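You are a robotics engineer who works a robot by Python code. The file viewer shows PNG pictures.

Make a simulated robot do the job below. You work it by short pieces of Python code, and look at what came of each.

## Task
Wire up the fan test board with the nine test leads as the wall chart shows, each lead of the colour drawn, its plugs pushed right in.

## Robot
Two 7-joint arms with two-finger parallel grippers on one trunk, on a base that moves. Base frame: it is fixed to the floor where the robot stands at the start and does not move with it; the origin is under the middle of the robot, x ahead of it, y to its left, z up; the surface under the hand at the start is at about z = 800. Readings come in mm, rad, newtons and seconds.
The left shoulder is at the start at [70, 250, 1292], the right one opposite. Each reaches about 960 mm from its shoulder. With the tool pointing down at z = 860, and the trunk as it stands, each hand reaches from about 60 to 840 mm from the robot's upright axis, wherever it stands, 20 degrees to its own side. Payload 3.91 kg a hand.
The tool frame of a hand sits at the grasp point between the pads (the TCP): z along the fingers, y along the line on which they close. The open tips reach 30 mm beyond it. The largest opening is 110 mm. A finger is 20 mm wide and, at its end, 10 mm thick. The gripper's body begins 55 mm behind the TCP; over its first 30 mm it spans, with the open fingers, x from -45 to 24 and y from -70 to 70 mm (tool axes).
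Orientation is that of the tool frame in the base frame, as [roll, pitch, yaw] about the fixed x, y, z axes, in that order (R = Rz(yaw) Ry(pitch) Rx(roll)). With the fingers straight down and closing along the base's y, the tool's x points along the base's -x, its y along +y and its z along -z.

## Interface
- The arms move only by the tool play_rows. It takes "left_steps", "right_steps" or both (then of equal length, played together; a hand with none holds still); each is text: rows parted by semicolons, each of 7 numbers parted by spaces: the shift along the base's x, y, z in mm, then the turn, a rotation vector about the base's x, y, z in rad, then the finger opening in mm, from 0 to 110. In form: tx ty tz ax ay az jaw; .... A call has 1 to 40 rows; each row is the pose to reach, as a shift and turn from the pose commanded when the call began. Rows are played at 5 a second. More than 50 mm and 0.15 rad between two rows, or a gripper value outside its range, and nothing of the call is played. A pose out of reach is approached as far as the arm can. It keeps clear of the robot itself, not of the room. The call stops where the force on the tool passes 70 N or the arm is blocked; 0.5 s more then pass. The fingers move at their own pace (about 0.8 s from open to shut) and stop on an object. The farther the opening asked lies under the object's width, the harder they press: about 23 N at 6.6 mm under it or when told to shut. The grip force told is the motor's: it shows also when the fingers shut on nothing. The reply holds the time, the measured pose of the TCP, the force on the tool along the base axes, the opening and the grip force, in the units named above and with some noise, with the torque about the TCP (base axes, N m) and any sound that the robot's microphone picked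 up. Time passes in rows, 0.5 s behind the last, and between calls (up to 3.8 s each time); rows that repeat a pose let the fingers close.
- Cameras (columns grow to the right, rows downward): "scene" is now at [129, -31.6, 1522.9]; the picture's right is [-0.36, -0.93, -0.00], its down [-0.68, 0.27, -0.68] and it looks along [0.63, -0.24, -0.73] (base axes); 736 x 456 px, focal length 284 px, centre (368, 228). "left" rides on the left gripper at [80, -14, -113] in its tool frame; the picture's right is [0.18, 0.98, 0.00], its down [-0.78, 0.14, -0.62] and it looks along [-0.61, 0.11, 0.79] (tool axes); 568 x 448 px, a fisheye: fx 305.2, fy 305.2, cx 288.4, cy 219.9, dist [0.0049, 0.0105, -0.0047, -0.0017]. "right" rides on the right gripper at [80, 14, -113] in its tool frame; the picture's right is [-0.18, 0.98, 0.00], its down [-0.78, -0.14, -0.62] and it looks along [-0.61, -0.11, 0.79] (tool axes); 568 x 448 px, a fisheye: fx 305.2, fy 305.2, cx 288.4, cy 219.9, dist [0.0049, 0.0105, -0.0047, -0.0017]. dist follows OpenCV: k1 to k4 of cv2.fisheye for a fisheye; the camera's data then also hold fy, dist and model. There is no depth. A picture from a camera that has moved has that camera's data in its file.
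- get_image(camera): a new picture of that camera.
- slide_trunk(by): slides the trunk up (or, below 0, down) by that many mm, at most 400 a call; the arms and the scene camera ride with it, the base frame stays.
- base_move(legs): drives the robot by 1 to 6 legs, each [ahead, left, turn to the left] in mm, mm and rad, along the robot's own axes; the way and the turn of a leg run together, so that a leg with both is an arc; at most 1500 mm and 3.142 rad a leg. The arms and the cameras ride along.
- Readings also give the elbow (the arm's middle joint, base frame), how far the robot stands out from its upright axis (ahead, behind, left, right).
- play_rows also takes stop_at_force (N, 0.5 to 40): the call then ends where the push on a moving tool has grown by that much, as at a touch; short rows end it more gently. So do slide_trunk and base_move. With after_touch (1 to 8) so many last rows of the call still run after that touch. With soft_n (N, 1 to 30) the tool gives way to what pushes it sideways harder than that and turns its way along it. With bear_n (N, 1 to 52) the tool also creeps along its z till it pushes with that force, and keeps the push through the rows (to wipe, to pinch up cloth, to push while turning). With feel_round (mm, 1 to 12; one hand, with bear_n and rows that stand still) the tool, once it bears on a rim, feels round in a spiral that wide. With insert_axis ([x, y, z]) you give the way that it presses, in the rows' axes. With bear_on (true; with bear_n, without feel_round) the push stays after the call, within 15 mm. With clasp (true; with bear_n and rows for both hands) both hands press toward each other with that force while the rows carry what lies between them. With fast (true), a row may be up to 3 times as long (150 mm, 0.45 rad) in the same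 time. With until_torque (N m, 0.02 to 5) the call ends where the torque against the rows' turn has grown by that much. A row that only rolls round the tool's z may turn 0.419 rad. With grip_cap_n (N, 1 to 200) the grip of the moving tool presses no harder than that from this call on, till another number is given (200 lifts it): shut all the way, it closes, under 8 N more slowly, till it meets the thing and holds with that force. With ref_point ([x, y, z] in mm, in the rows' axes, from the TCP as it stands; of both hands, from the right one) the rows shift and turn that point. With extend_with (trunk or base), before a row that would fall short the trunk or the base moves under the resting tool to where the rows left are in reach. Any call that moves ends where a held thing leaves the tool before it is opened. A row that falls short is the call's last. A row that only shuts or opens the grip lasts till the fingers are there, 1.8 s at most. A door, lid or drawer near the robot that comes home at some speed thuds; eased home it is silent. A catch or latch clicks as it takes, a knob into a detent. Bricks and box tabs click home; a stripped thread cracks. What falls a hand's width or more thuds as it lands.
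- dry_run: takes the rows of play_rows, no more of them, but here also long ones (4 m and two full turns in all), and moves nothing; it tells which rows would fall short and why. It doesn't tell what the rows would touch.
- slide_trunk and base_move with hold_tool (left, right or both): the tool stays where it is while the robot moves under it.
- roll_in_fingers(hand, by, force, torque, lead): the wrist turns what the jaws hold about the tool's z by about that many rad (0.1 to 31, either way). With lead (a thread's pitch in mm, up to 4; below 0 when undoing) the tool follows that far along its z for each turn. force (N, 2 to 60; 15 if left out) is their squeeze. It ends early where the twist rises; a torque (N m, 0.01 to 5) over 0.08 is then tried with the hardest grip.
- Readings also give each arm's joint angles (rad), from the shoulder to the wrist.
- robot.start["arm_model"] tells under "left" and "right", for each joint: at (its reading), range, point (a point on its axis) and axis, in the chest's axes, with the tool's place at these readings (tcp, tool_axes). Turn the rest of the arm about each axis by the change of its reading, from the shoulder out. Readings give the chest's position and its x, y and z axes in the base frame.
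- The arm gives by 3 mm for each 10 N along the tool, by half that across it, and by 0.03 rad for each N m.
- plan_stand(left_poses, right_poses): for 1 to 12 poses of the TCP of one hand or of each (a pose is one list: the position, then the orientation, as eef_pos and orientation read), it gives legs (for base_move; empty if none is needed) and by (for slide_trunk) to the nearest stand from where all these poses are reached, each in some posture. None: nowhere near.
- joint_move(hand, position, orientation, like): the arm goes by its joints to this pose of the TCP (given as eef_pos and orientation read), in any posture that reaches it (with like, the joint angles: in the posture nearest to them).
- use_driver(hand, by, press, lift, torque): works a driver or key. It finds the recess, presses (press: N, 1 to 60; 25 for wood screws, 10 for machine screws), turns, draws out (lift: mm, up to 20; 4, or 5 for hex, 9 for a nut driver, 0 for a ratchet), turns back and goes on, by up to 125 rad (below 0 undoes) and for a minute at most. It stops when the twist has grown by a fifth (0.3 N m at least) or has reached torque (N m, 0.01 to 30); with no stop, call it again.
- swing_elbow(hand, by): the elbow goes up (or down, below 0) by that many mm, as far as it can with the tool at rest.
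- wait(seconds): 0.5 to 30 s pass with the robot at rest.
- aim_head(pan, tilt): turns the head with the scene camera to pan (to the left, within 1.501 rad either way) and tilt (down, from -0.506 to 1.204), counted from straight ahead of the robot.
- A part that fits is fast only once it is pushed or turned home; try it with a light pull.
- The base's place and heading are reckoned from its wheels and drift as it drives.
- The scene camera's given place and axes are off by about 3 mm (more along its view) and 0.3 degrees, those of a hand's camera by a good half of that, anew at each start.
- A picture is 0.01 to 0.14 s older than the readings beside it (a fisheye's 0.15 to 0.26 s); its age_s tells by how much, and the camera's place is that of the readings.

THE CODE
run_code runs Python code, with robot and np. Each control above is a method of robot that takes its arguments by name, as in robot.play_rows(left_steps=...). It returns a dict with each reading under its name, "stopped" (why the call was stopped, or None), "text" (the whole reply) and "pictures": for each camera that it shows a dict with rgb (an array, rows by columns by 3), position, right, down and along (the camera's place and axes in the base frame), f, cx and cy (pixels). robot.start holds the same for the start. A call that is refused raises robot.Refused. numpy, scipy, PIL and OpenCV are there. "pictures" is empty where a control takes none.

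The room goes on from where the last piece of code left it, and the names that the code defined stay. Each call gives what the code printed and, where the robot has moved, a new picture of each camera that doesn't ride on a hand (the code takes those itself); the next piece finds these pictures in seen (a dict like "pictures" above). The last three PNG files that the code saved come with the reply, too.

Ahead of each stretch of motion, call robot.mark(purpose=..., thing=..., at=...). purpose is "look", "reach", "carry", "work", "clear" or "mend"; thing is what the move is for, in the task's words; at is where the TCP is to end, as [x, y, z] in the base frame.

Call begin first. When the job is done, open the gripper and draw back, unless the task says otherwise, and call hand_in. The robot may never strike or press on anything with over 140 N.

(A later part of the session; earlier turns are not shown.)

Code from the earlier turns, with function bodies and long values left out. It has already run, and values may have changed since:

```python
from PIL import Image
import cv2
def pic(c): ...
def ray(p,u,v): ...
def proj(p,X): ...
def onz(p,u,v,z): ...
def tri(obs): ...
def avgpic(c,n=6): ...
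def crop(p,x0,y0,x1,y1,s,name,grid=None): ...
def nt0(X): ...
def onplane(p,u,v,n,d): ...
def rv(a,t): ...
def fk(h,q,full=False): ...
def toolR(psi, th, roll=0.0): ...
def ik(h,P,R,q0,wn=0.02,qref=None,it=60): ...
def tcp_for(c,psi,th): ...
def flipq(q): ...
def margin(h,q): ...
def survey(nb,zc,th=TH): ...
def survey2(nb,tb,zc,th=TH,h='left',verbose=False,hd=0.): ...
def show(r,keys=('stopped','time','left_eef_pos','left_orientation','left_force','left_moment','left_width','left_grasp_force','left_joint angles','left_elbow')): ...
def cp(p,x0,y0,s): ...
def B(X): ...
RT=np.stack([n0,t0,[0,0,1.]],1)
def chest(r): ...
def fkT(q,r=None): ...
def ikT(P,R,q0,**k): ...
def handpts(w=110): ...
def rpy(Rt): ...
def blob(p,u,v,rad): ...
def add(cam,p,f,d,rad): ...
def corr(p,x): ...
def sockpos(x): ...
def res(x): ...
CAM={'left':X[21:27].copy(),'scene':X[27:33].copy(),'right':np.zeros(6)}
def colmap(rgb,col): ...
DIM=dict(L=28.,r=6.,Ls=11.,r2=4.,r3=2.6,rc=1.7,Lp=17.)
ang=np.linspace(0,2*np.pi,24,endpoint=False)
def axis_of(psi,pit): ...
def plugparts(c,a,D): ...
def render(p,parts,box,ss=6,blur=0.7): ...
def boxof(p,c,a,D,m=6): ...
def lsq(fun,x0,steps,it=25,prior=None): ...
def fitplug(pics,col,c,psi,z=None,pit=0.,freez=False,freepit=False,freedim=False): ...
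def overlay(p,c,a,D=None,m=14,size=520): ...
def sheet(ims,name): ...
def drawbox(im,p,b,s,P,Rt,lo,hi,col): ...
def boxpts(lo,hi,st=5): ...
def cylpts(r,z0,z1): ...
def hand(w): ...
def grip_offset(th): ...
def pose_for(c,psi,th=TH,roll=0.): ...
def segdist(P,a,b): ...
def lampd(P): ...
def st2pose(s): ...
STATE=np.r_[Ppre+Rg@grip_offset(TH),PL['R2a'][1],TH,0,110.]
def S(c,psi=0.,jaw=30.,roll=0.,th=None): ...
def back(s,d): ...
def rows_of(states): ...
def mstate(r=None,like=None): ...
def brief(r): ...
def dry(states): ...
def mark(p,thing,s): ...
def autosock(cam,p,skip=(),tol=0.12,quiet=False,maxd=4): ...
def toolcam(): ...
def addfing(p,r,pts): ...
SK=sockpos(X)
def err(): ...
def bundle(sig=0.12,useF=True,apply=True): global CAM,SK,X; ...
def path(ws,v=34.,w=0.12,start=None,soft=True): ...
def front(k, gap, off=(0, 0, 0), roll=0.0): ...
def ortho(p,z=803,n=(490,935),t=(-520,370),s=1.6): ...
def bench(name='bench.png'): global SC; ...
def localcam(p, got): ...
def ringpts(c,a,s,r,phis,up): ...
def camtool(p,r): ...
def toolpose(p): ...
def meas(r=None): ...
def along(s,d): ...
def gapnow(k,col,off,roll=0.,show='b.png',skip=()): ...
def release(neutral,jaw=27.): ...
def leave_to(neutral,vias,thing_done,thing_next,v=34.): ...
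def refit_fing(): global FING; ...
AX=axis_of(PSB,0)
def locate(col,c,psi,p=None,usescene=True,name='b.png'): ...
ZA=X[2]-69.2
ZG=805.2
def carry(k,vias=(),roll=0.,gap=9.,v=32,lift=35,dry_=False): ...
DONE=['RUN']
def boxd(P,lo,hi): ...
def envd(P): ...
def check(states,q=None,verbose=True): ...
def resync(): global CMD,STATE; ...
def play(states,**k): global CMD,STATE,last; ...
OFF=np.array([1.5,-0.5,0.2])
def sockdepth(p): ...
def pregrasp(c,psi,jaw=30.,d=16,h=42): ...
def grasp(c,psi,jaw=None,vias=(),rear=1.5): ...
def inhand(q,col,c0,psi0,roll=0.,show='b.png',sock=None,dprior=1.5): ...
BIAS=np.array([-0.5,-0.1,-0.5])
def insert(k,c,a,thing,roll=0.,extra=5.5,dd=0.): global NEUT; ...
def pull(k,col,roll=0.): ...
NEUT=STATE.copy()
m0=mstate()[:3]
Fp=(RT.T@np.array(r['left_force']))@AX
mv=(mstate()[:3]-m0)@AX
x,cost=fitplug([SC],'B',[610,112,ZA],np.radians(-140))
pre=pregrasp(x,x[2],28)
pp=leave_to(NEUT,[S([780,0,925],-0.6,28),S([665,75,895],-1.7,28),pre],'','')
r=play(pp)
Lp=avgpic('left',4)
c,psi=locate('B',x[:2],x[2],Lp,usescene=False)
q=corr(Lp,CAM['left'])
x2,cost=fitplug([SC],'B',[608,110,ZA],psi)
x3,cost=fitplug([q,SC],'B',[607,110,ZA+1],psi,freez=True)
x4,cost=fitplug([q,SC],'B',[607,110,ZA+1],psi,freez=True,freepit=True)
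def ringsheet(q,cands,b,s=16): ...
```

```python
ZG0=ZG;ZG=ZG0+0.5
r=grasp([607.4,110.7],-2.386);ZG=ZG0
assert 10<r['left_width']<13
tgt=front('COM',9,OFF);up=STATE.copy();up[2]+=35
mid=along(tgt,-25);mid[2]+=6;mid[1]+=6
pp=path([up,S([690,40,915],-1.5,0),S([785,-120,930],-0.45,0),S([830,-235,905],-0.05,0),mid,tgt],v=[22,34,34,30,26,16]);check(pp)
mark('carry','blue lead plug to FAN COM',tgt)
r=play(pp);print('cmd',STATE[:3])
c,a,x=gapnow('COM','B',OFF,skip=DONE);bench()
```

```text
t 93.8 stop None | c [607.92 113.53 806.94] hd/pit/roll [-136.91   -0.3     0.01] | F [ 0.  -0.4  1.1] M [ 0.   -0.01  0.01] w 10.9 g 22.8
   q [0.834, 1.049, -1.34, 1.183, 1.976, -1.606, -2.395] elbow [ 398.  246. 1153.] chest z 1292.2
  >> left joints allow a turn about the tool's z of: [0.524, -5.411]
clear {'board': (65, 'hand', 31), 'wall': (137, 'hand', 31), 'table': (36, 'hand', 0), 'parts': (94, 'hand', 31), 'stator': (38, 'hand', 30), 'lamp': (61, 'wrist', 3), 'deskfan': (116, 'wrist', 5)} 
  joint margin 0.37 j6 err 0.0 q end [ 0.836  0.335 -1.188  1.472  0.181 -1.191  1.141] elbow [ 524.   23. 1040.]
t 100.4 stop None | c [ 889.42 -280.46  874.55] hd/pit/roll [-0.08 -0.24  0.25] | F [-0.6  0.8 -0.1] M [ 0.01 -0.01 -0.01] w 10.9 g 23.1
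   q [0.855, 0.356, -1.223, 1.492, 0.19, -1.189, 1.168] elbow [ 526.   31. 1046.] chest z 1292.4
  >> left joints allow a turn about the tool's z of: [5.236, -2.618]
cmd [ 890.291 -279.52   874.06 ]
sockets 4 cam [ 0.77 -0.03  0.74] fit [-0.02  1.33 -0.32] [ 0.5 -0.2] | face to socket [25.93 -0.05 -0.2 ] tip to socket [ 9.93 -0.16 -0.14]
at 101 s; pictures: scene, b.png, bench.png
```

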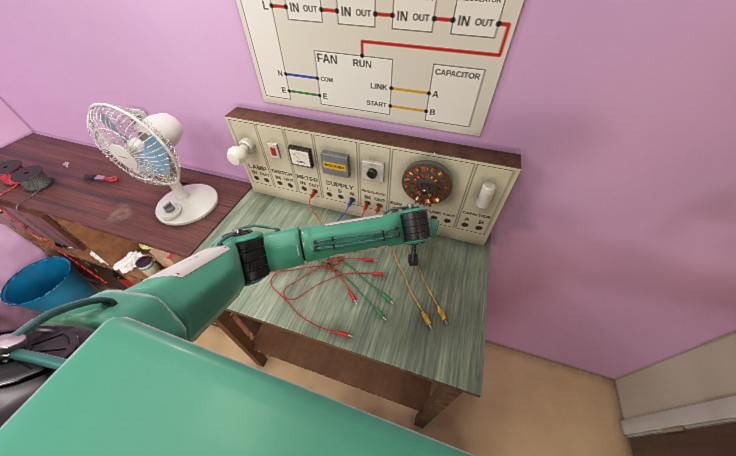

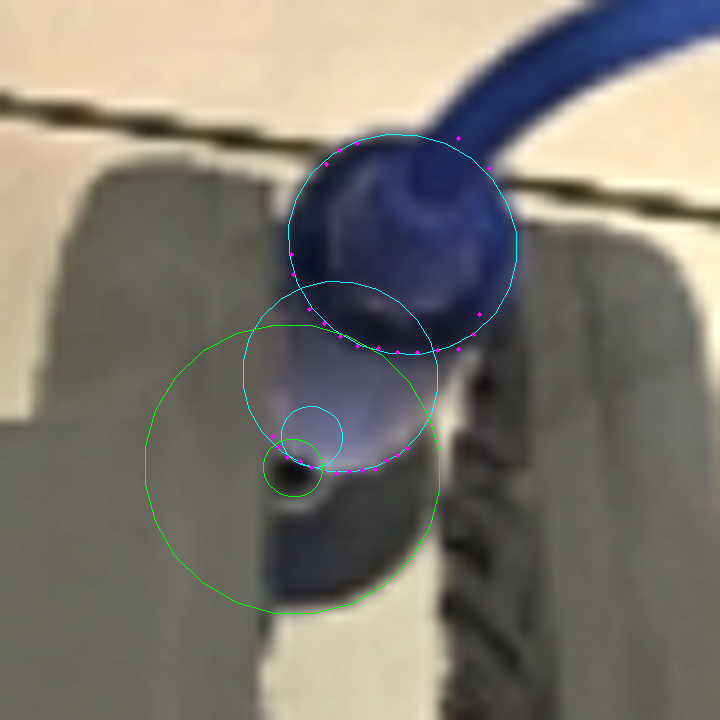

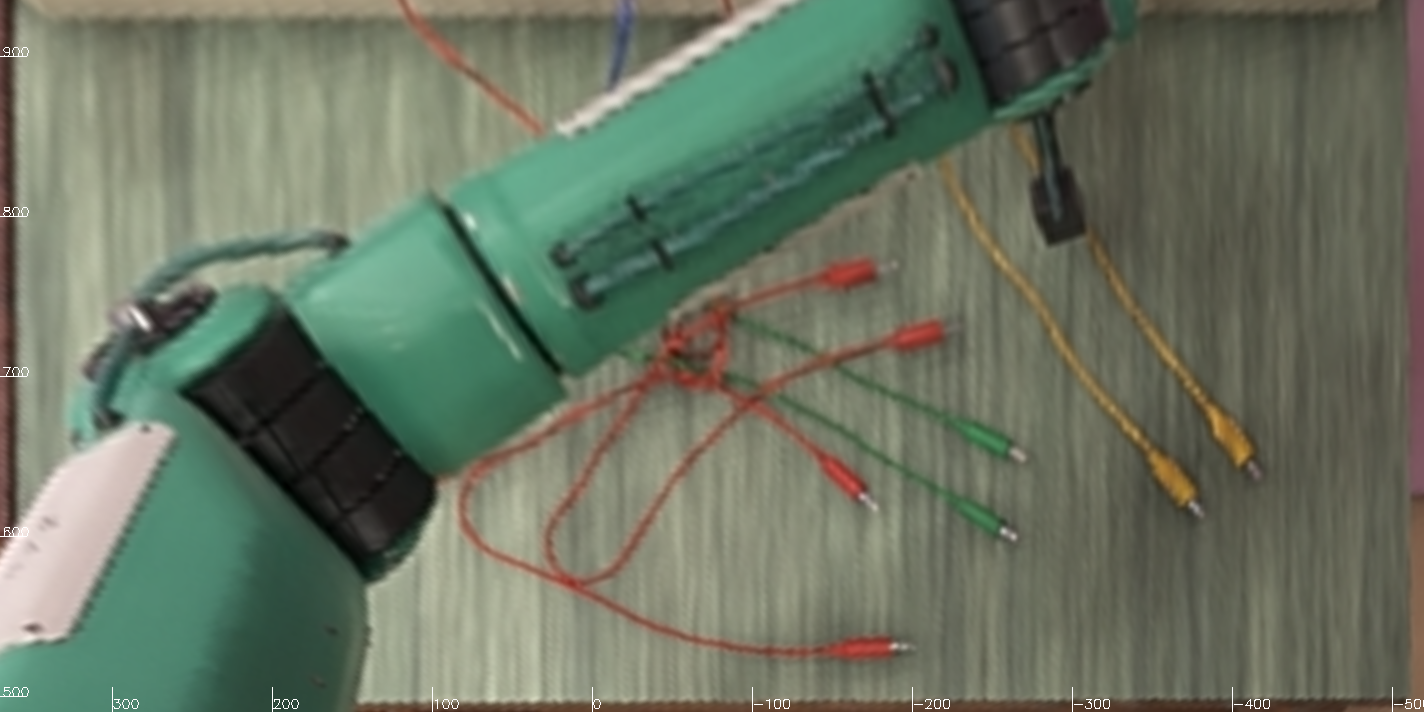

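```python
snap,Fp=insert('COM',c,a,'blue lead plug into FAN COM')
if snap: pull('COM','B');DONE.append('COM')
bench();crop(avgpic('left',3),0,0,568,300,2,'a.png')
xY=[fitplug([SC],'Y',c+[ZA],np.radians(p))[0] for c,p in(([658,-401],-146),([632,-364],-140))]
for x in xY: print(x[:2],np.degrees(x[2]))
```

```text
t 103.2 stop None | c [ 914.14 -280.47  875.21] hd/pit/roll [0.17 0.63 0.31] | F [-15.6   2.8   1.3] M [0.09 0.32 0.08] w 11.0 g 22.8
   q [0.894, 0.319, -1.22, 1.389, 0.237, -1.143, 1.133] elbow [ 543.   14. 1057.] chest z 1293.5
  >> left joints allow a turn about the tool's z of: [5.061, -2.618]
  >> heard: snap
depth 25.9 lat [ 0.   -0.11  0.36] push 15.6 snap True
t 103.9 stop None | c [ 914.34 -280.09  875.14] hd/pit/roll [ 0.18 -0.36  0.12] | F [ 6.5  1.4 -0.3] M [ 0.03 -0.06  0.04] w 11.0 g 23.1
   q [0.883, 0.328, -1.218, 1.412, 0.211, -1.143, 1.148] elbow [ 538.   16. 1055.] chest z 1292.4
  >> left joints allow a turn about the tool's z of: [5.061, -2.618]
pull 6.5 moved 0.2
sockets 5 cam [-0.22 -0.65  0.57] fit [-0.28  0.59 -0.72] [0.5 0.7] | face to socket [ 1.24  0.02 -0.54] tip to socket [-14.76  -0.18  -0.74]
[ 660.668 -399.859] -142.83155826840897
[ 635.043 -363.825] -138.91178889280403
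at 104 s; pictures: scene, b.png, bench.png, a.png
```

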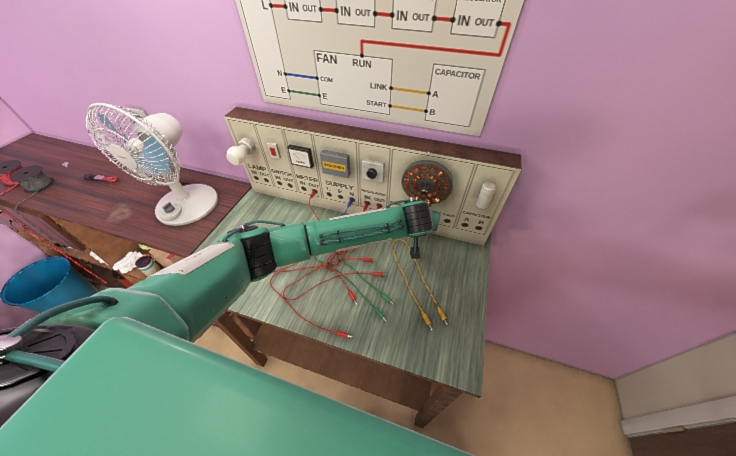

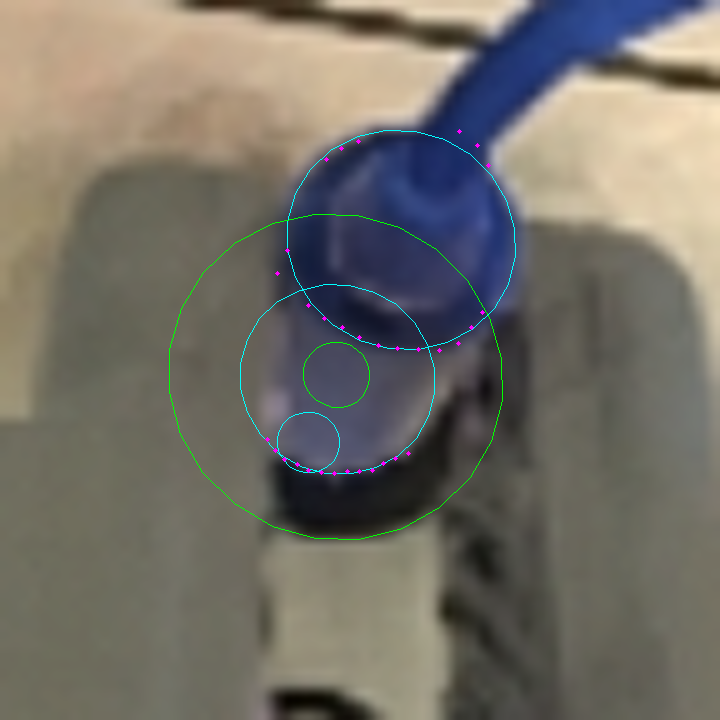

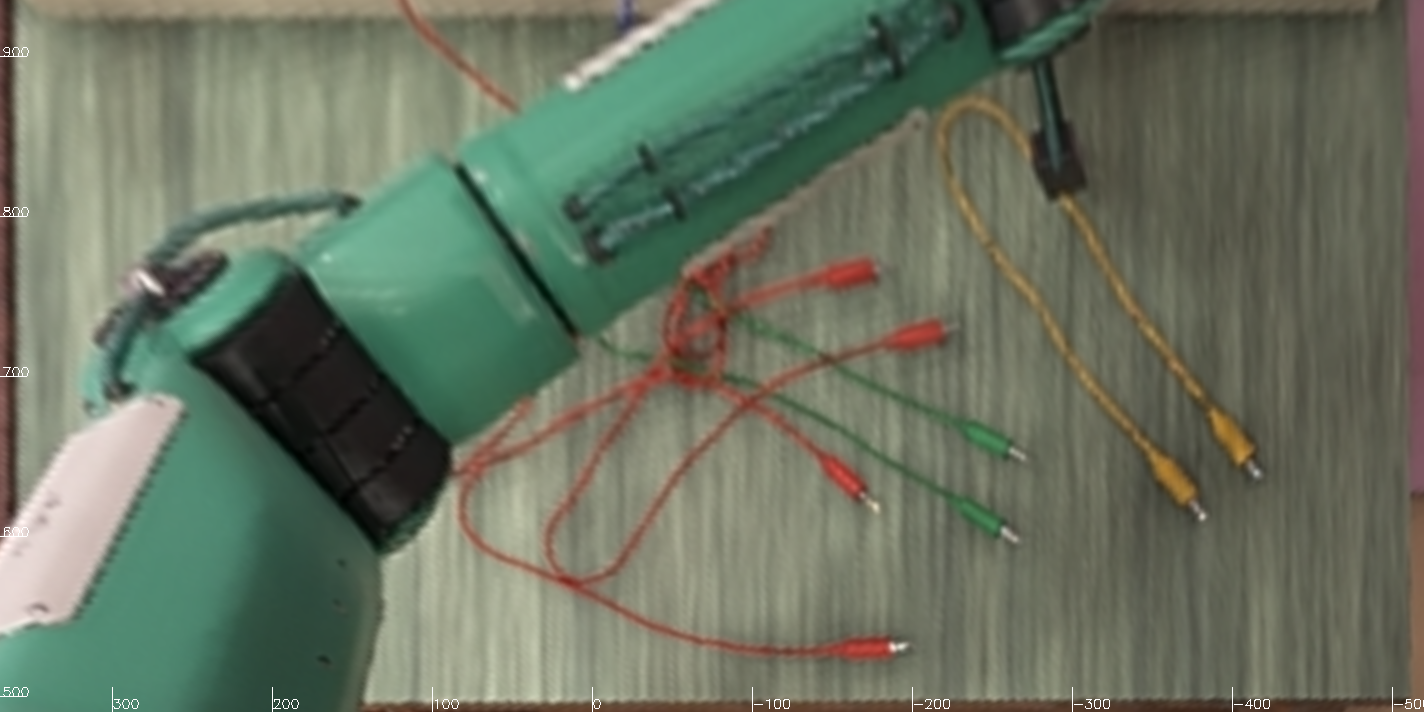

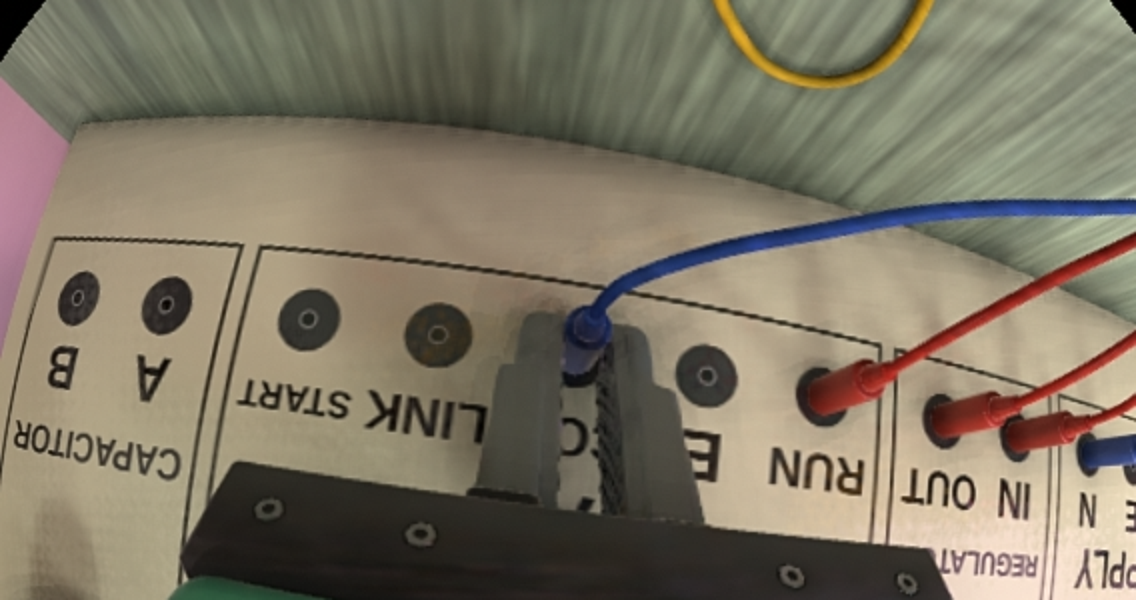

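```python
x=xY[0];pre=pregrasp(x,x[2],28)
pp=leave_to(NEUT,[S([795,-320,920],-0.6,28),S([705,-375,890],-1.8,28),pre],'','');q=check(pp);r=dry(pp)
assert 'every row' in r['text']
mark('reach','yellow lead for START to B, first plug',pre)
r=play(pp);print('cmd',STATE[:3],np.degrees(STATE[3]));bench()
Lp=avgpic('left',4);crop(Lp,0,0,568,300,2,'a.png')
c,psi=locate('Y',x[:2],x[2],Lp)
```

```text
clear {'board': (41, 'hand', 0), 'wall': (113, 'hand', 0), 'table': (70, 'hand', 30), 'parts': (84, 'hand', 1), 'stator': (15, 'wrist', 30), 'lamp': (277, 'upper', 18), 'deskfan': (269, 'upper', 16)} 
  joint margin 0.63 j6 err 0.0 q end [ 1.047  0.248 -1.481  1.176  1.915 -1.381 -1.706] elbow [ 576.  -14. 1097.]
31 rows: every row is in reach
t 110.7 stop None | c [ 675.51 -389.83  847.02] hd/pit/roll [-142.93   -0.26   -0.08] | F [ 0.1 -0.1  0.1] M [-0.02  0.02  0.  ] w 27.8 g 0.1
   q [1.08, 0.257, -1.538, 1.185, 1.972, -1.351, -1.719] elbow [ 577.  -13. 1112.] chest z 1292.8
  >> left joints allow a turn about the tool's z of: [1.222, -5.061]
cmd [ 673.418 -390.192  847.06 ] -142.831558268409
hand cam [ 659.133 -400.196] -144.9 0.086
scene    [ 659.91 -400.62] -142.8 0.097
at 111 s; pictures: scene, bench.png, a.png, b.png
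```

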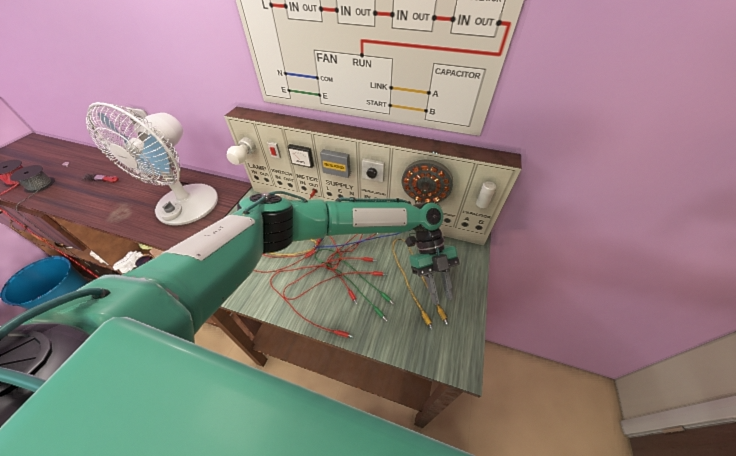

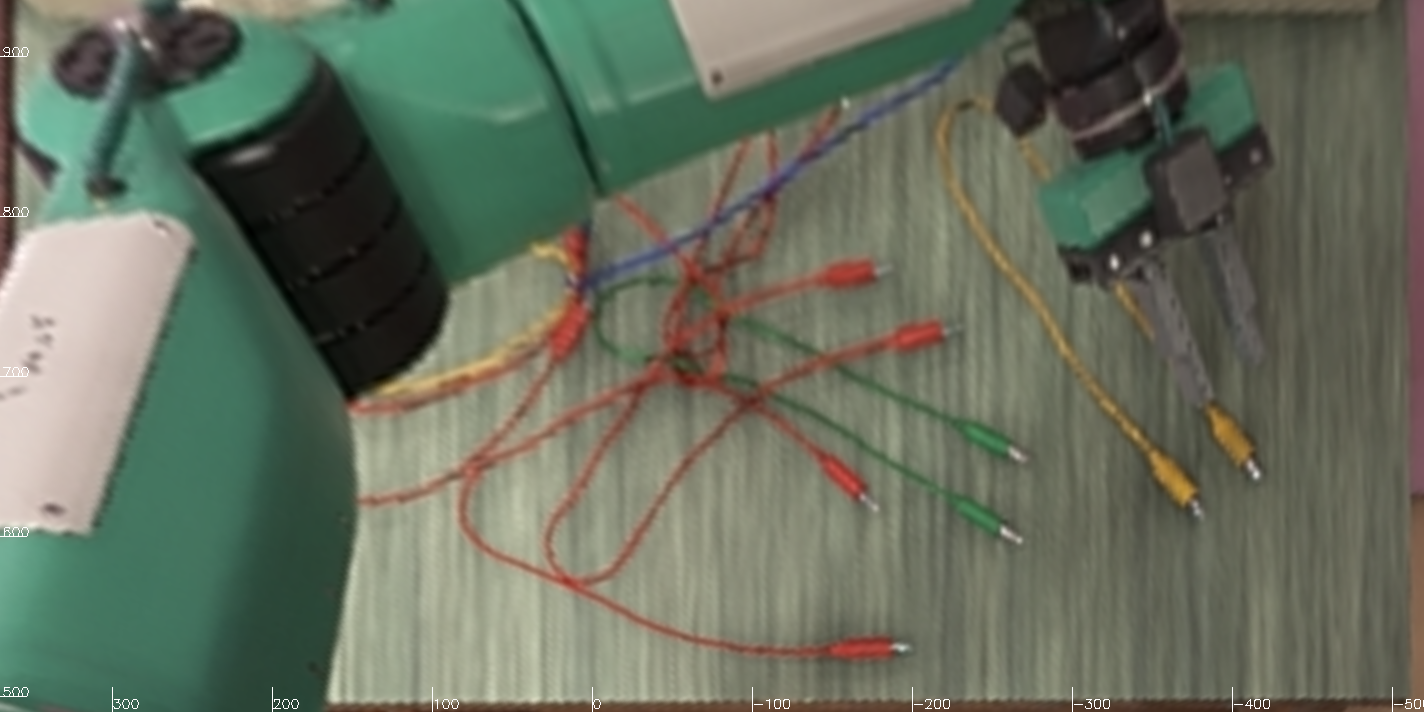

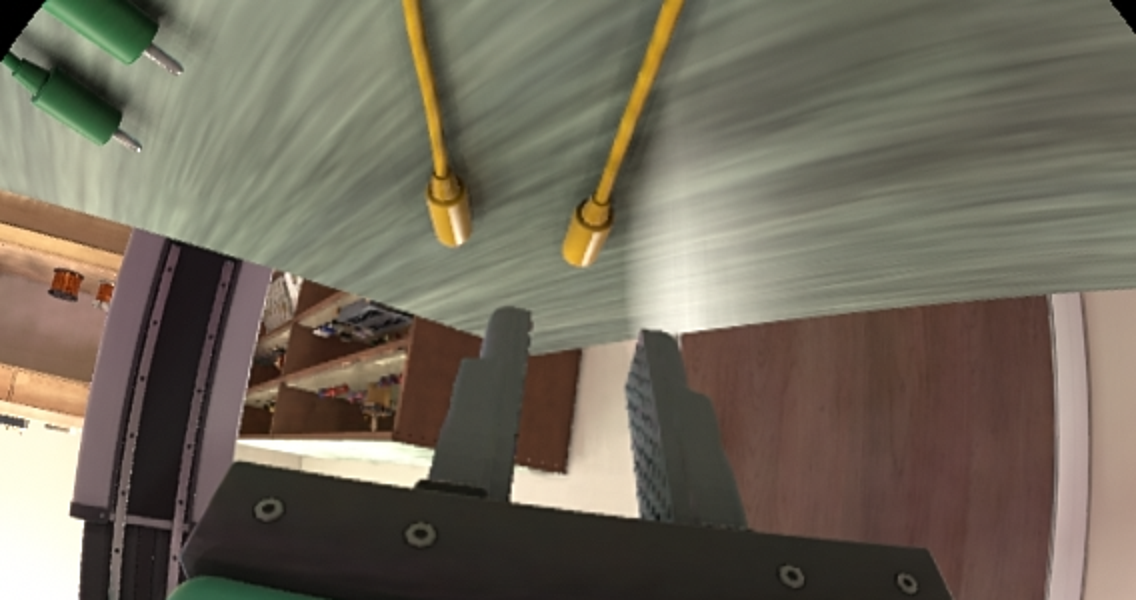

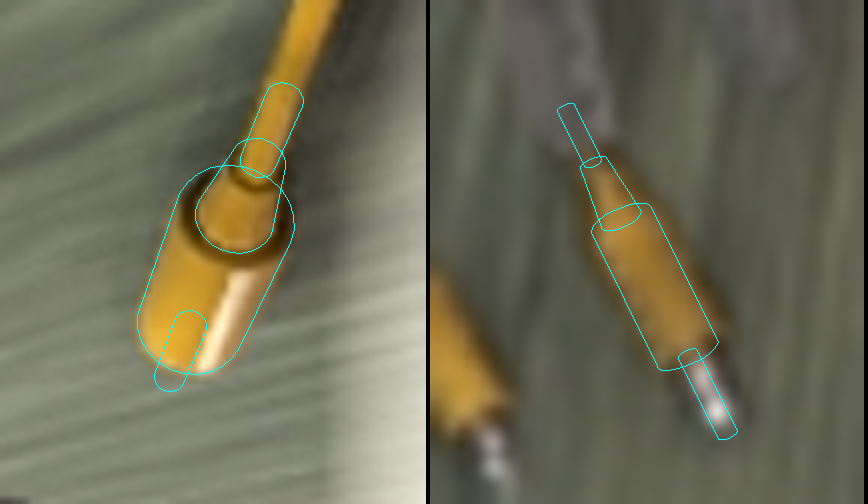

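```python
r=grasp([658.6,-400.7],np.radians(-144))
assert 10<r['left_width']<13
tgt=front('B',9,OFF);up=STATE.copy();up[2]+=35
mid=along(tgt,-25);mid[2]+=3;mid[1]+=2
pp=path([up,S([705,-415,880],-1.55,0),S([800,-440,885],-0.45,0),mid,tgt],v=[22,34,34,28,16]);check(pp);r=dry(pp)
assert 'every row' in r['text']
mark('carry','yellow lead plug to CAPACITOR B',tgt)
r=play(pp);print('cmd',STATE[:3])
c,a,x=gapnow('B','Y',OFF,skip=DONE);bench()
```

```text
t 112.4 stop None | c [ 660.12 -399.35  805.57] hd/pit/roll [-144.2    -0.21   -0.14] | F [ 0.4 -0.8  0.9] M [-0.03 -0.01  0.  ] w 10.8 g 23.1
   q [1.031, 0.211, -1.569, 1.119, 1.95, -1.321, -1.775] elbow [ 575.  -27. 1090.] chest z 1293.3
  >> left joints allow a turn about the tool's z of: [1.222, -5.061]
clear {'board': (64, 'hand', 29), 'wall': (136, 'hand', 29), 'table': (36, 'hand', 0), 'parts': (36, 'hand', 29), 'stator': (29, 'wrist', 2), 'lamp': (286, 'upper', 11), 'deskfan': (306, 'upper', 12)} 
  joint margin 0.32 j2 err 0.0 q end [ 0.861 -0.077 -1.181  1.117  0.041 -1.223  1.174] elbow [ 540. -142. 1040.]
30 rows: every row is in reach
t 118.7 stop None | c [ 890.02 -456.03  875.38] hd/pit/roll [-0.06  0.16  0.27] | F [-0.4  0.3 -0.3] M [-0.    0.01  0.01] w 11.4 g 23.2
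   q [0.894, -0.054, -1.241, 1.143, 0.087, -1.234, 1.213] elbow [ 547. -134. 1048.] chest z 1292.5
  >> left joints allow a turn about the tool's z of: [5.061, -1.745]
cmd [ 891.233 -454.932  874.06 ]
sockets 2 cam [ 1.03 -1.02  0.66] fit [-0.04  1.08 -0.71] [0.  0.4] | face to socket [26.25  0.24 -0.72] tip to socket [10.25  0.24 -0.84]
at 119 s; pictures: scene, b.png, bench.png
```

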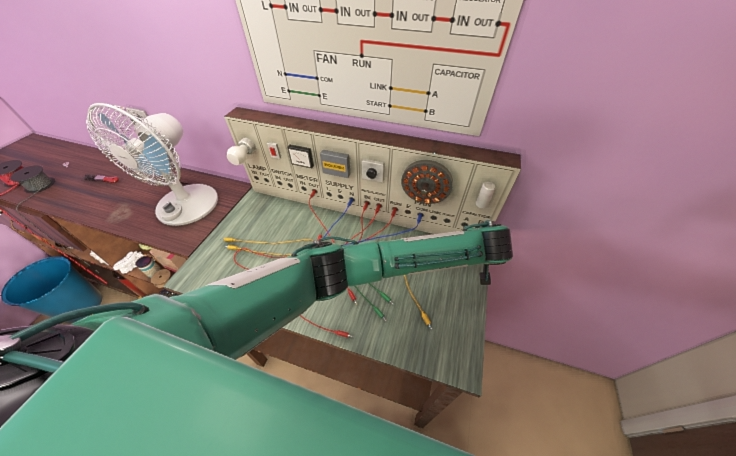

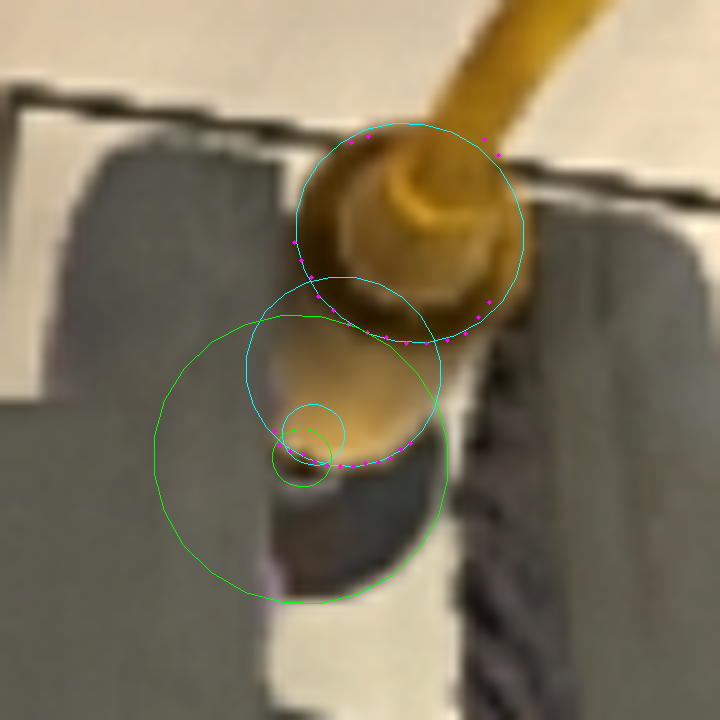

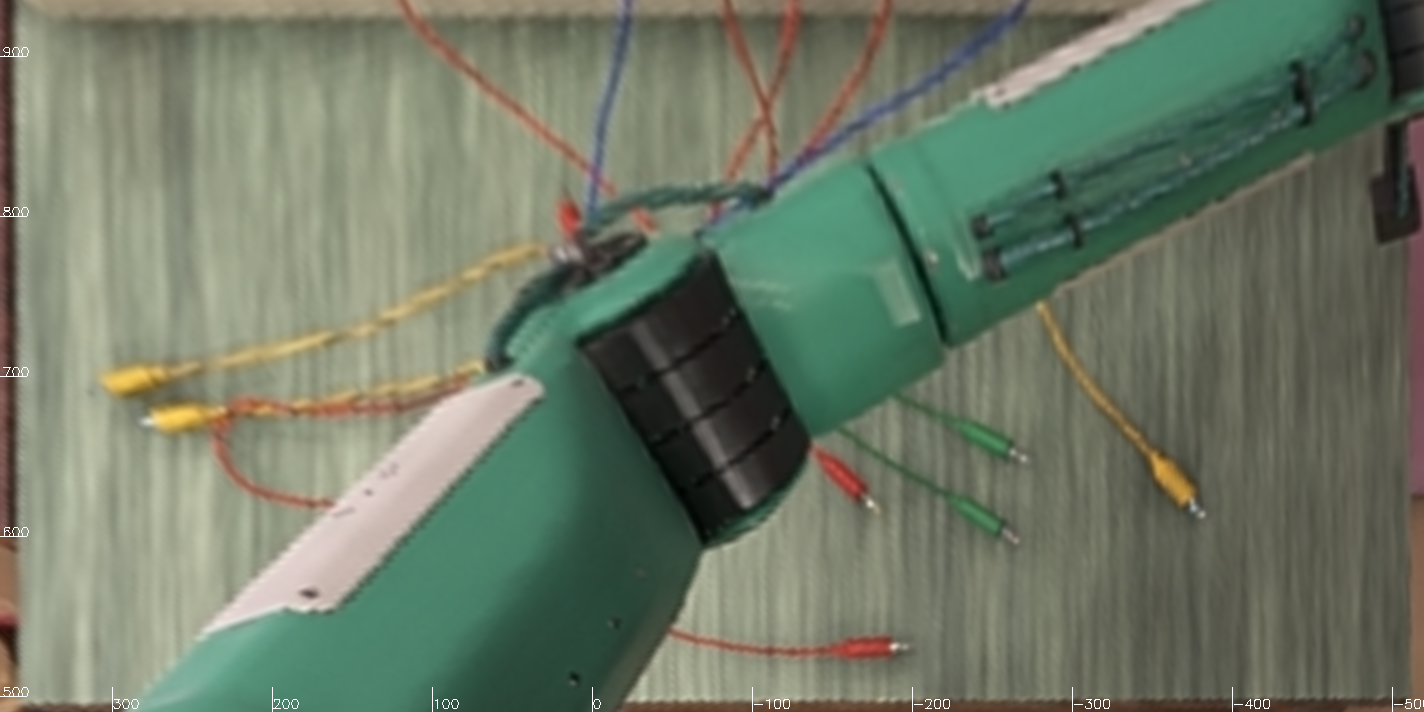

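```python
def pull(k,col,roll=0.):
    m0=mstate()[:3]
    r=play([along(NEUT,x) for x in(0.5,-1.7,-1.7)]);Fp=(RT.T@np.array(r['left_force']))@AX;mv=(mstate()[:3]-m0)@AX
    print('pull',round(Fp,1),'moved',mv.round(2))
    c,a,x=gapnow(k,col,OFF,roll,skip=DONE,show='c.png')
    return Fp,mv
def seat(k,col,c,a,thing,roll=0.):
    snap,Fp=insert(k,c,a,thing,roll)
    assert snap,'no snap'
    Fp,mv=pull(k,col,roll);assert mv>-1.8
    DONE.append(k)
seat('B','Y',c,a,'yellow lead plug into CAPACITOR B')
bench()
x,cost=fitplug([SC],'Y',[635,-364,ZA],np.radians(-139));print(x[:2],np.degrees(x[2]),cost);assert cost<0.15
pre=pregrasp(x,x[2],28)
pp=leave_to(NEUT,[S([790,-430,920],-0.6,28),S([690,-375,890],-1.8,28),pre],'','');q=check(pp);r=dry(pp)
assert 'every row' in r['text']
mark('reach','yellow lead, second plug',pre)
r=play(pp);print('cmd',STATE[:3],np.degrees(STATE[3]));bench()
c,psi=locate('Y',x[:2],x[2])
```

```text
t 120.9 stop None | c [ 914.78 -455.23  873.85] hd/pit/roll [0.18 0.84 0.25] | F [-18.3   4.1   1.6] M [0.11 0.35 0.13] w 11.4 g 22.8
   q [0.927, -0.096, -1.215, 1.016, 0.117, -1.169, 1.171] elbow [ 555. -151. 1060.] chest z 1292.4
  >> left joints allow a turn about the tool's z of: [4.887, -1.92]
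  >> heard: snap
depth 26.3 lat [-0.    0.29 -0.34] push 18.3 snap True
t 121.7 stop None | c [ 914.45 -455.88  874.23] hd/pit/roll [ 0.15 -0.35  0.12] | F [ 6.3 -0.  -0.3] M [-0.01 -0.1  -0.03] w 11.4 g 22.3
   q [0.927, -0.082, -1.241, 1.045, 0.105, -1.171, 1.204] elbow [ 558. -144. 1057.] chest z 1293.2
  >> left joints allow a turn about the tool's z of: [4.887, -1.745]
pull 6.3 moved -0.33
sockets 3 cam [ 0.92 -0.5   1.58] fit [0.23 1.14 0.12] [0.5 1.5] | face to socket [ 1.56 -0.14 -0.66] tip to socket [-14.43  -0.32  -1.09]
[ 634.622 -362.989] -138.85476523935054 0.07383204608018862
clear {'board': (40, 'hand', 0), 'wall': (112, 'hand', 0), 'table': (70, 'hand', 29), 'parts': (12, 'hand', 1), 'stator': (50, 'wrist', 29), 'lamp': (280, 'upper', 19), 'deskfan': (286, 'upper', 19)} 
  joint margin 0.31 j2 err 0.0 q end [ 1.02   0.397 -1.489  1.368  1.905 -1.299 -1.626] elbow [ 556.   42. 1098.]
30 rows: every row is in reach
t 128.7 stop None | c [ 647.15 -351.21  848.47] hd/pit/roll [-139.13   -0.27   -0.02] | F [ 0.3 -0.5  1. ] M [ 0.01  0.03 -0.03] w 27.2 g 0.0
   q [1.052, 0.405, -1.538, 1.381, 1.948, -1.271, -1.637] elbow [ 562.   45. 1108.] chest z 1291.6
  >> left joints allow a turn about the tool's z of: [1.396, -5.061]
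cmd [ 646.671 -352.462  847.06 ] -138.85476523935054
hand cam [ 630.666 -363.885] -140.7 0.099
scene    [ 633.576 -364.179] -139.2 0.096
at 129 s; pictures: scene, c.png, bench.png, b.png
```

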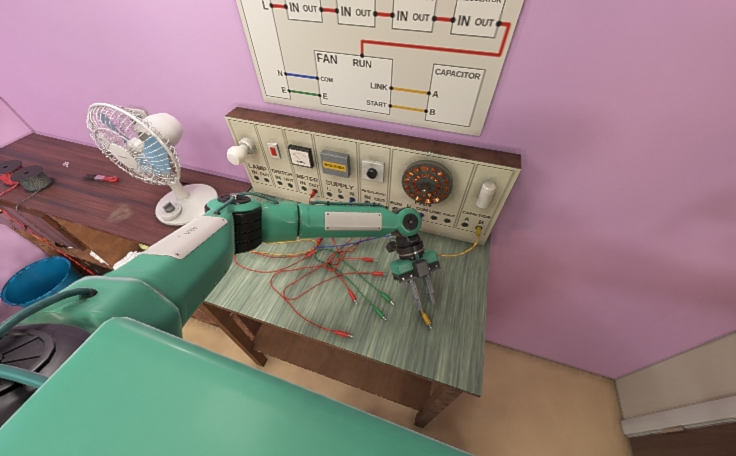

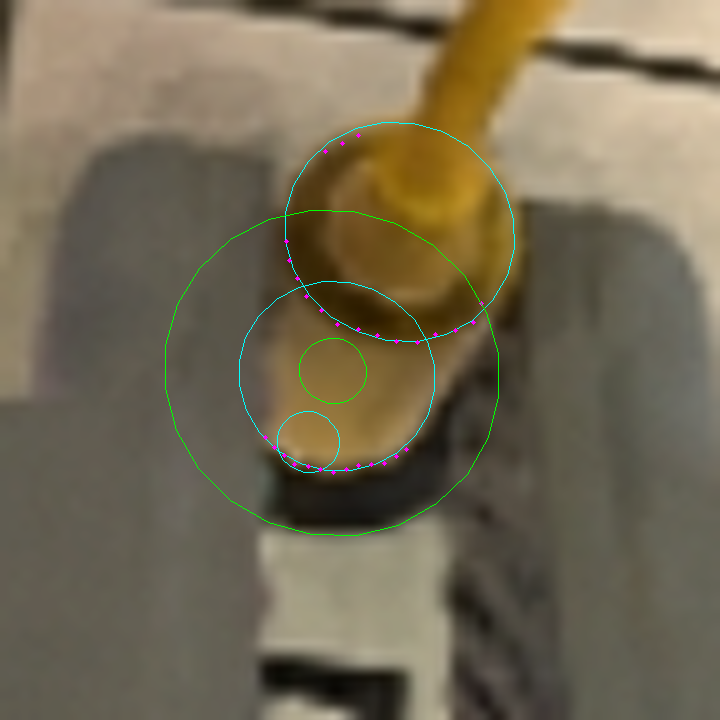

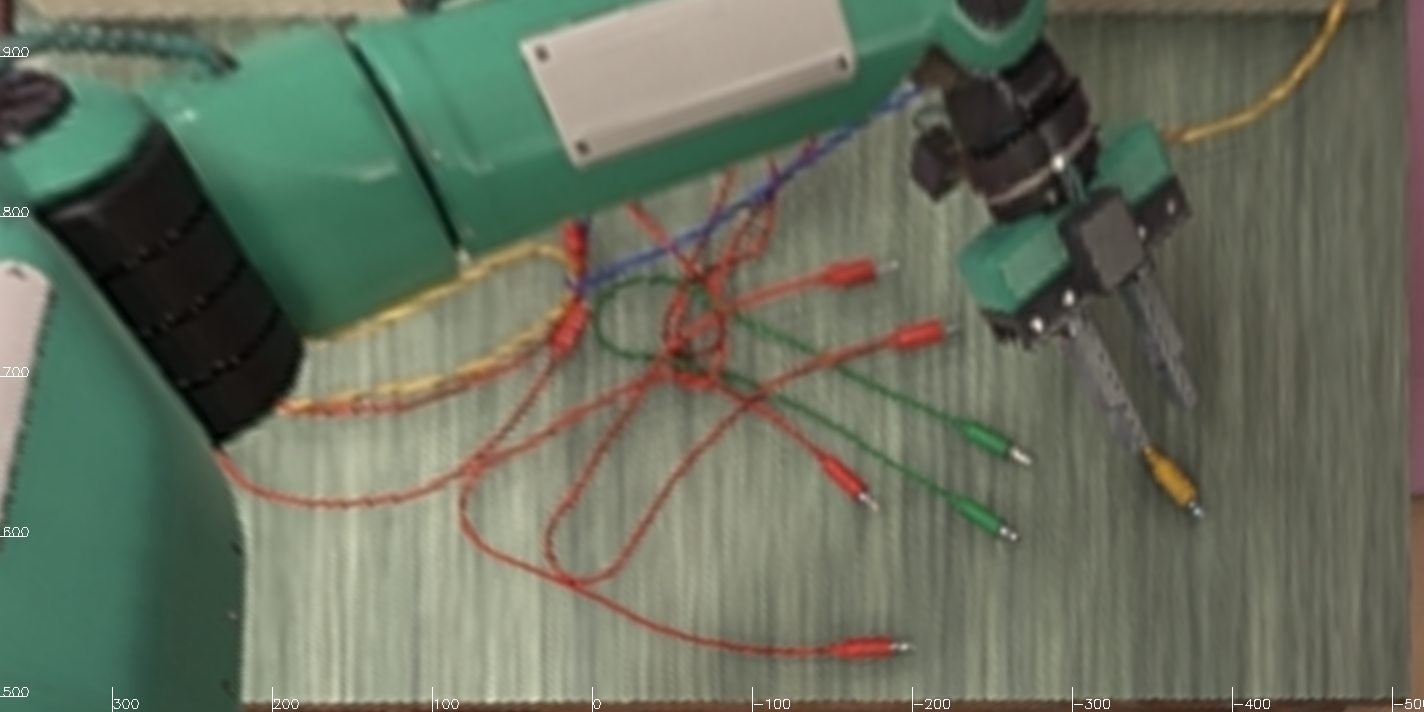

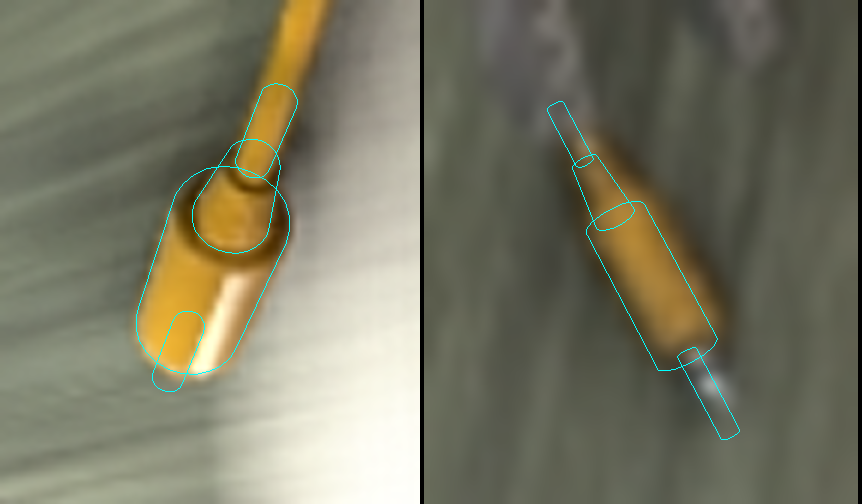

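```python
r=grasp([631.5,-363.8],np.radians(-140))
assert 10<r['left_width']<13
tgt=front('START',9,OFF);up=STATE.copy();up[2]+=35
mid=along(tgt,-25);mid[2]+=5
pp=path([up,S([690,-365,885],-1.55,0),S([795,-362,892],-0.45,0),mid,tgt],v=[22,34,34,28,16]);check(pp)
mark('carry','yellow lead plug to FAN START',tgt)
r=play(pp);print('cmd',STATE[:3])
c,a,x=gapnow('START','Y',OFF,skip=DONE);crop(avgpic('left',3),0,0,568,300,2,'a.png')
```

```text
t 130.4 stop None | c [ 633.15 -361.66  805.63] hd/pit/roll [-140.1     0.08    0.07] | F [-0.5 -0.2  0.2] M [-0.01 -0.01 -0.01] w 11.0 g 23.2
   q [0.991, 0.361, -1.552, 1.321, 1.904, -1.244, -1.681] elbow [ 557.   29. 1086.] chest z 1291.6
  >> left joints allow a turn about the tool's z of: [1.222, -5.061]
clear {'board': (65, 'hand', 29), 'wall': (137, 'hand', 29), 'table': (36, 'hand', 0), 'parts': (49, 'hand', 29), 'stator': (43, 'hand', 29), 'lamp': (285, 'upper', 11), 'deskfan': (276, 'upper', 11)} 
  joint margin 0.54 j2 err 0.0 q end [ 0.8    0.134 -1.118  1.345  0.073 -1.238  1.104] elbow [ 527.  -57. 1020.]
t 136.7 stop None | c [ 891.38 -361.09  874.23] hd/pit/roll [0.18 0.02 0.22] | F [ 0.2 -0.7  0.3] M [0.01 0.   0.03] w 11.0 g 22.2
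   q [0.836, 0.157, -1.178, 1.358, 0.105, -1.239, 1.152] elbow [ 534.  -50. 1030.] chest z 1291.9
  >> left joints allow a turn about the tool's z of: [5.061, -2.094]
cmd [ 890.73  -361.317  874.06 ]
sockets 2 cam [ 0.84 -0.55 -1.13] fit [-0.05  1.09 -0.98] [-0.2  0.1] | face to socket [24.41 -1.1   0.78] tip to socket [ 8.41 -1.09  0.75]
at 137 s; pictures: scene, b.png, a.png
```

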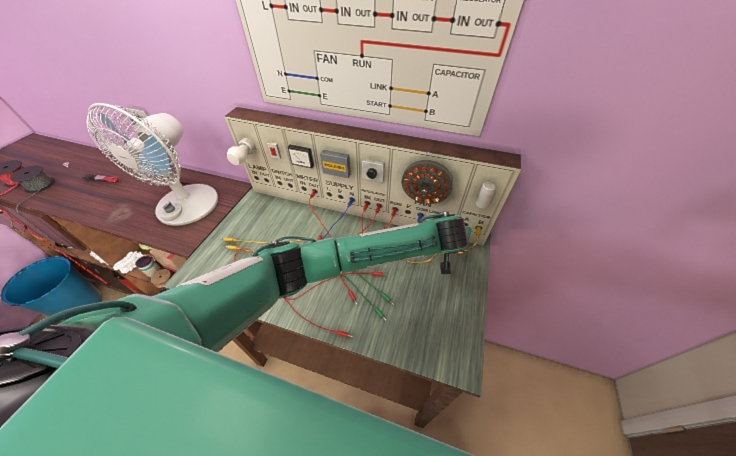

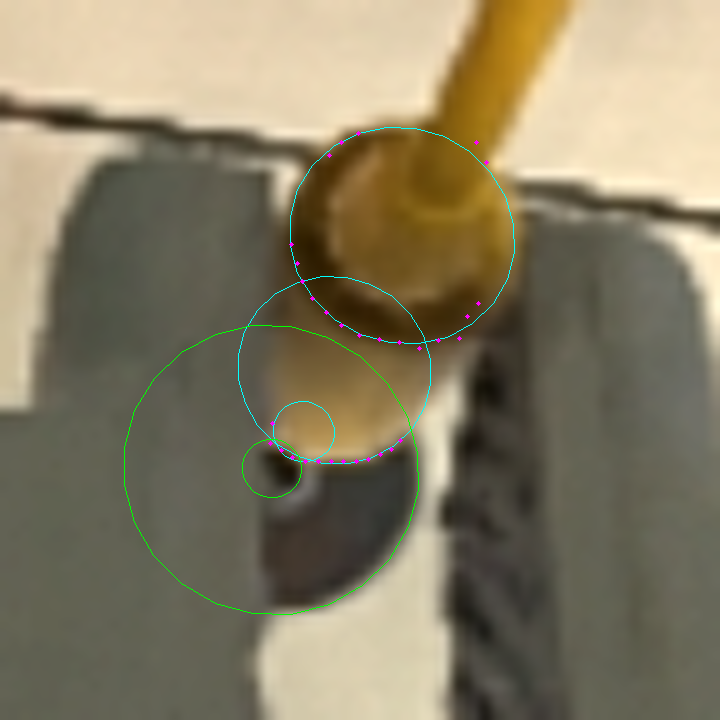

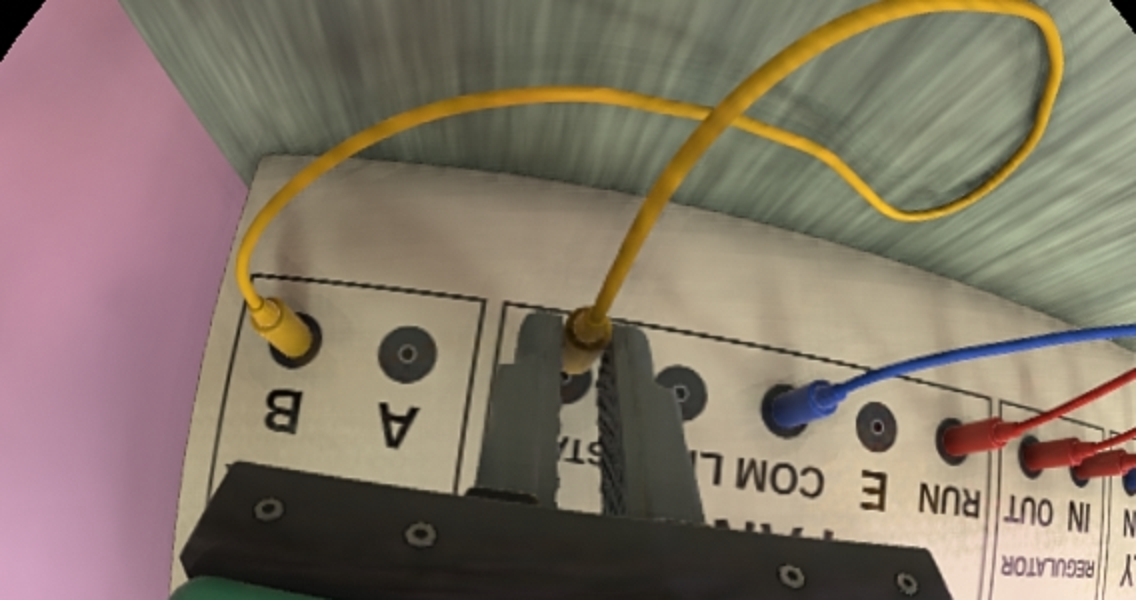

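```python
seat('START','Y',c,a,'yellow lead plug into FAN START')
pre=pregrasp([726,16],np.radians(-30),28,d=25,h=60)
pp=leave_to(NEUT,[S([830,-290,925],-0.05,28),S([740,-80,910],-0.35,28),pre],'','',v=38);q=check(pp)
mark('reach','red lead for SWITCH OUT to LAMP IN, first plug',pre)
r=play(pp);print('cmd',STATE[:3],np.degrees(STATE[3]));bench()
Lp=avgpic('left',4);crop(Lp,0,0,568,260,3,'a.png')
Image.fromarray(ortho(corr(Lp,CAM['left']),z=805,n=(640,860),t=(-120,100),s=5)).save('b.png')
```

```text
t 138.8 stop None | c [ 914.19 -362.22  874.73] hd/pit/roll [0.39 0.59 0.39] | F [-16.9   2.9   0.4] M [0.05 0.31 0.05] w 11.0 g 22.9
   q [0.866, 0.12, -1.159, 1.255, 0.134, -1.194, 1.114] elbow [ 543.  -65. 1043.] chest z 1293.5
  >> left joints allow a turn about the tool's z of: [5.061, -2.269]
  >> heard: snap
depth 24.4 lat [ 0.01 -1.04  1.25] push 16.9 snap True
t 139.6 stop None | c [ 914.69 -362.94  874.65] hd/pit/roll [0.35 0.09 0.23] | F [ 2.2 -0.1 -2.4] M [-0.    0.04  0.  ] w 11.0 g 23.0
   q [0.86, 0.126, -1.159, 1.272, 0.12, -1.197, 1.121] elbow [ 546.  -60. 1040.] chest z 1293.8
  >> left joints allow a turn about the tool's z of: [5.061, -2.269]
pull 2.2 moved 0.49
sockets 3 cam [1.46 0.4  0.14] fit [0.21 1.78 0.12] [ 0.4 -0.3] | face to socket [ 0.84 -0.15 -0.64] tip to socket [-15.16  -0.36  -0.57]
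clear {'board': (41, 'hand', 1), 'wall': (113, 'hand', 1), 'table': (88, 'hand', 18), 'parts': (30, 'hand', 1), 'stator': (20, 'hand', 1), 'lamp': (230, 'hand', 18), 'deskfan': (268, 'fore', 18)} 
  joint margin 0.45 j4 err 0.0 q end [ 0.62   1.328 -1.256  1.92   0.784 -0.319  0.431] elbow [ 308.  292. 1204.]
t 144.6 stop None | c [703.93  27.98 867.15] hd/pit/roll [-30.16  -0.28   0.21] | F [-0.9  0.5 -0.2] M [-0.01 -0.03  0.01] w 27.1 g 0.0
   q [0.609, 1.335, -1.241, 1.934, 0.77, -0.321, 0.442] elbow [ 303.  293. 1202.] chest z 1291.6
  >> left joints allow a turn about the tool's z of: [4.887, -4.189]
cmd [704.349  28.5   865.06 ] -29.999999999999996
at 145 s; pictures: scene, bench.png, a.png, b.png
```

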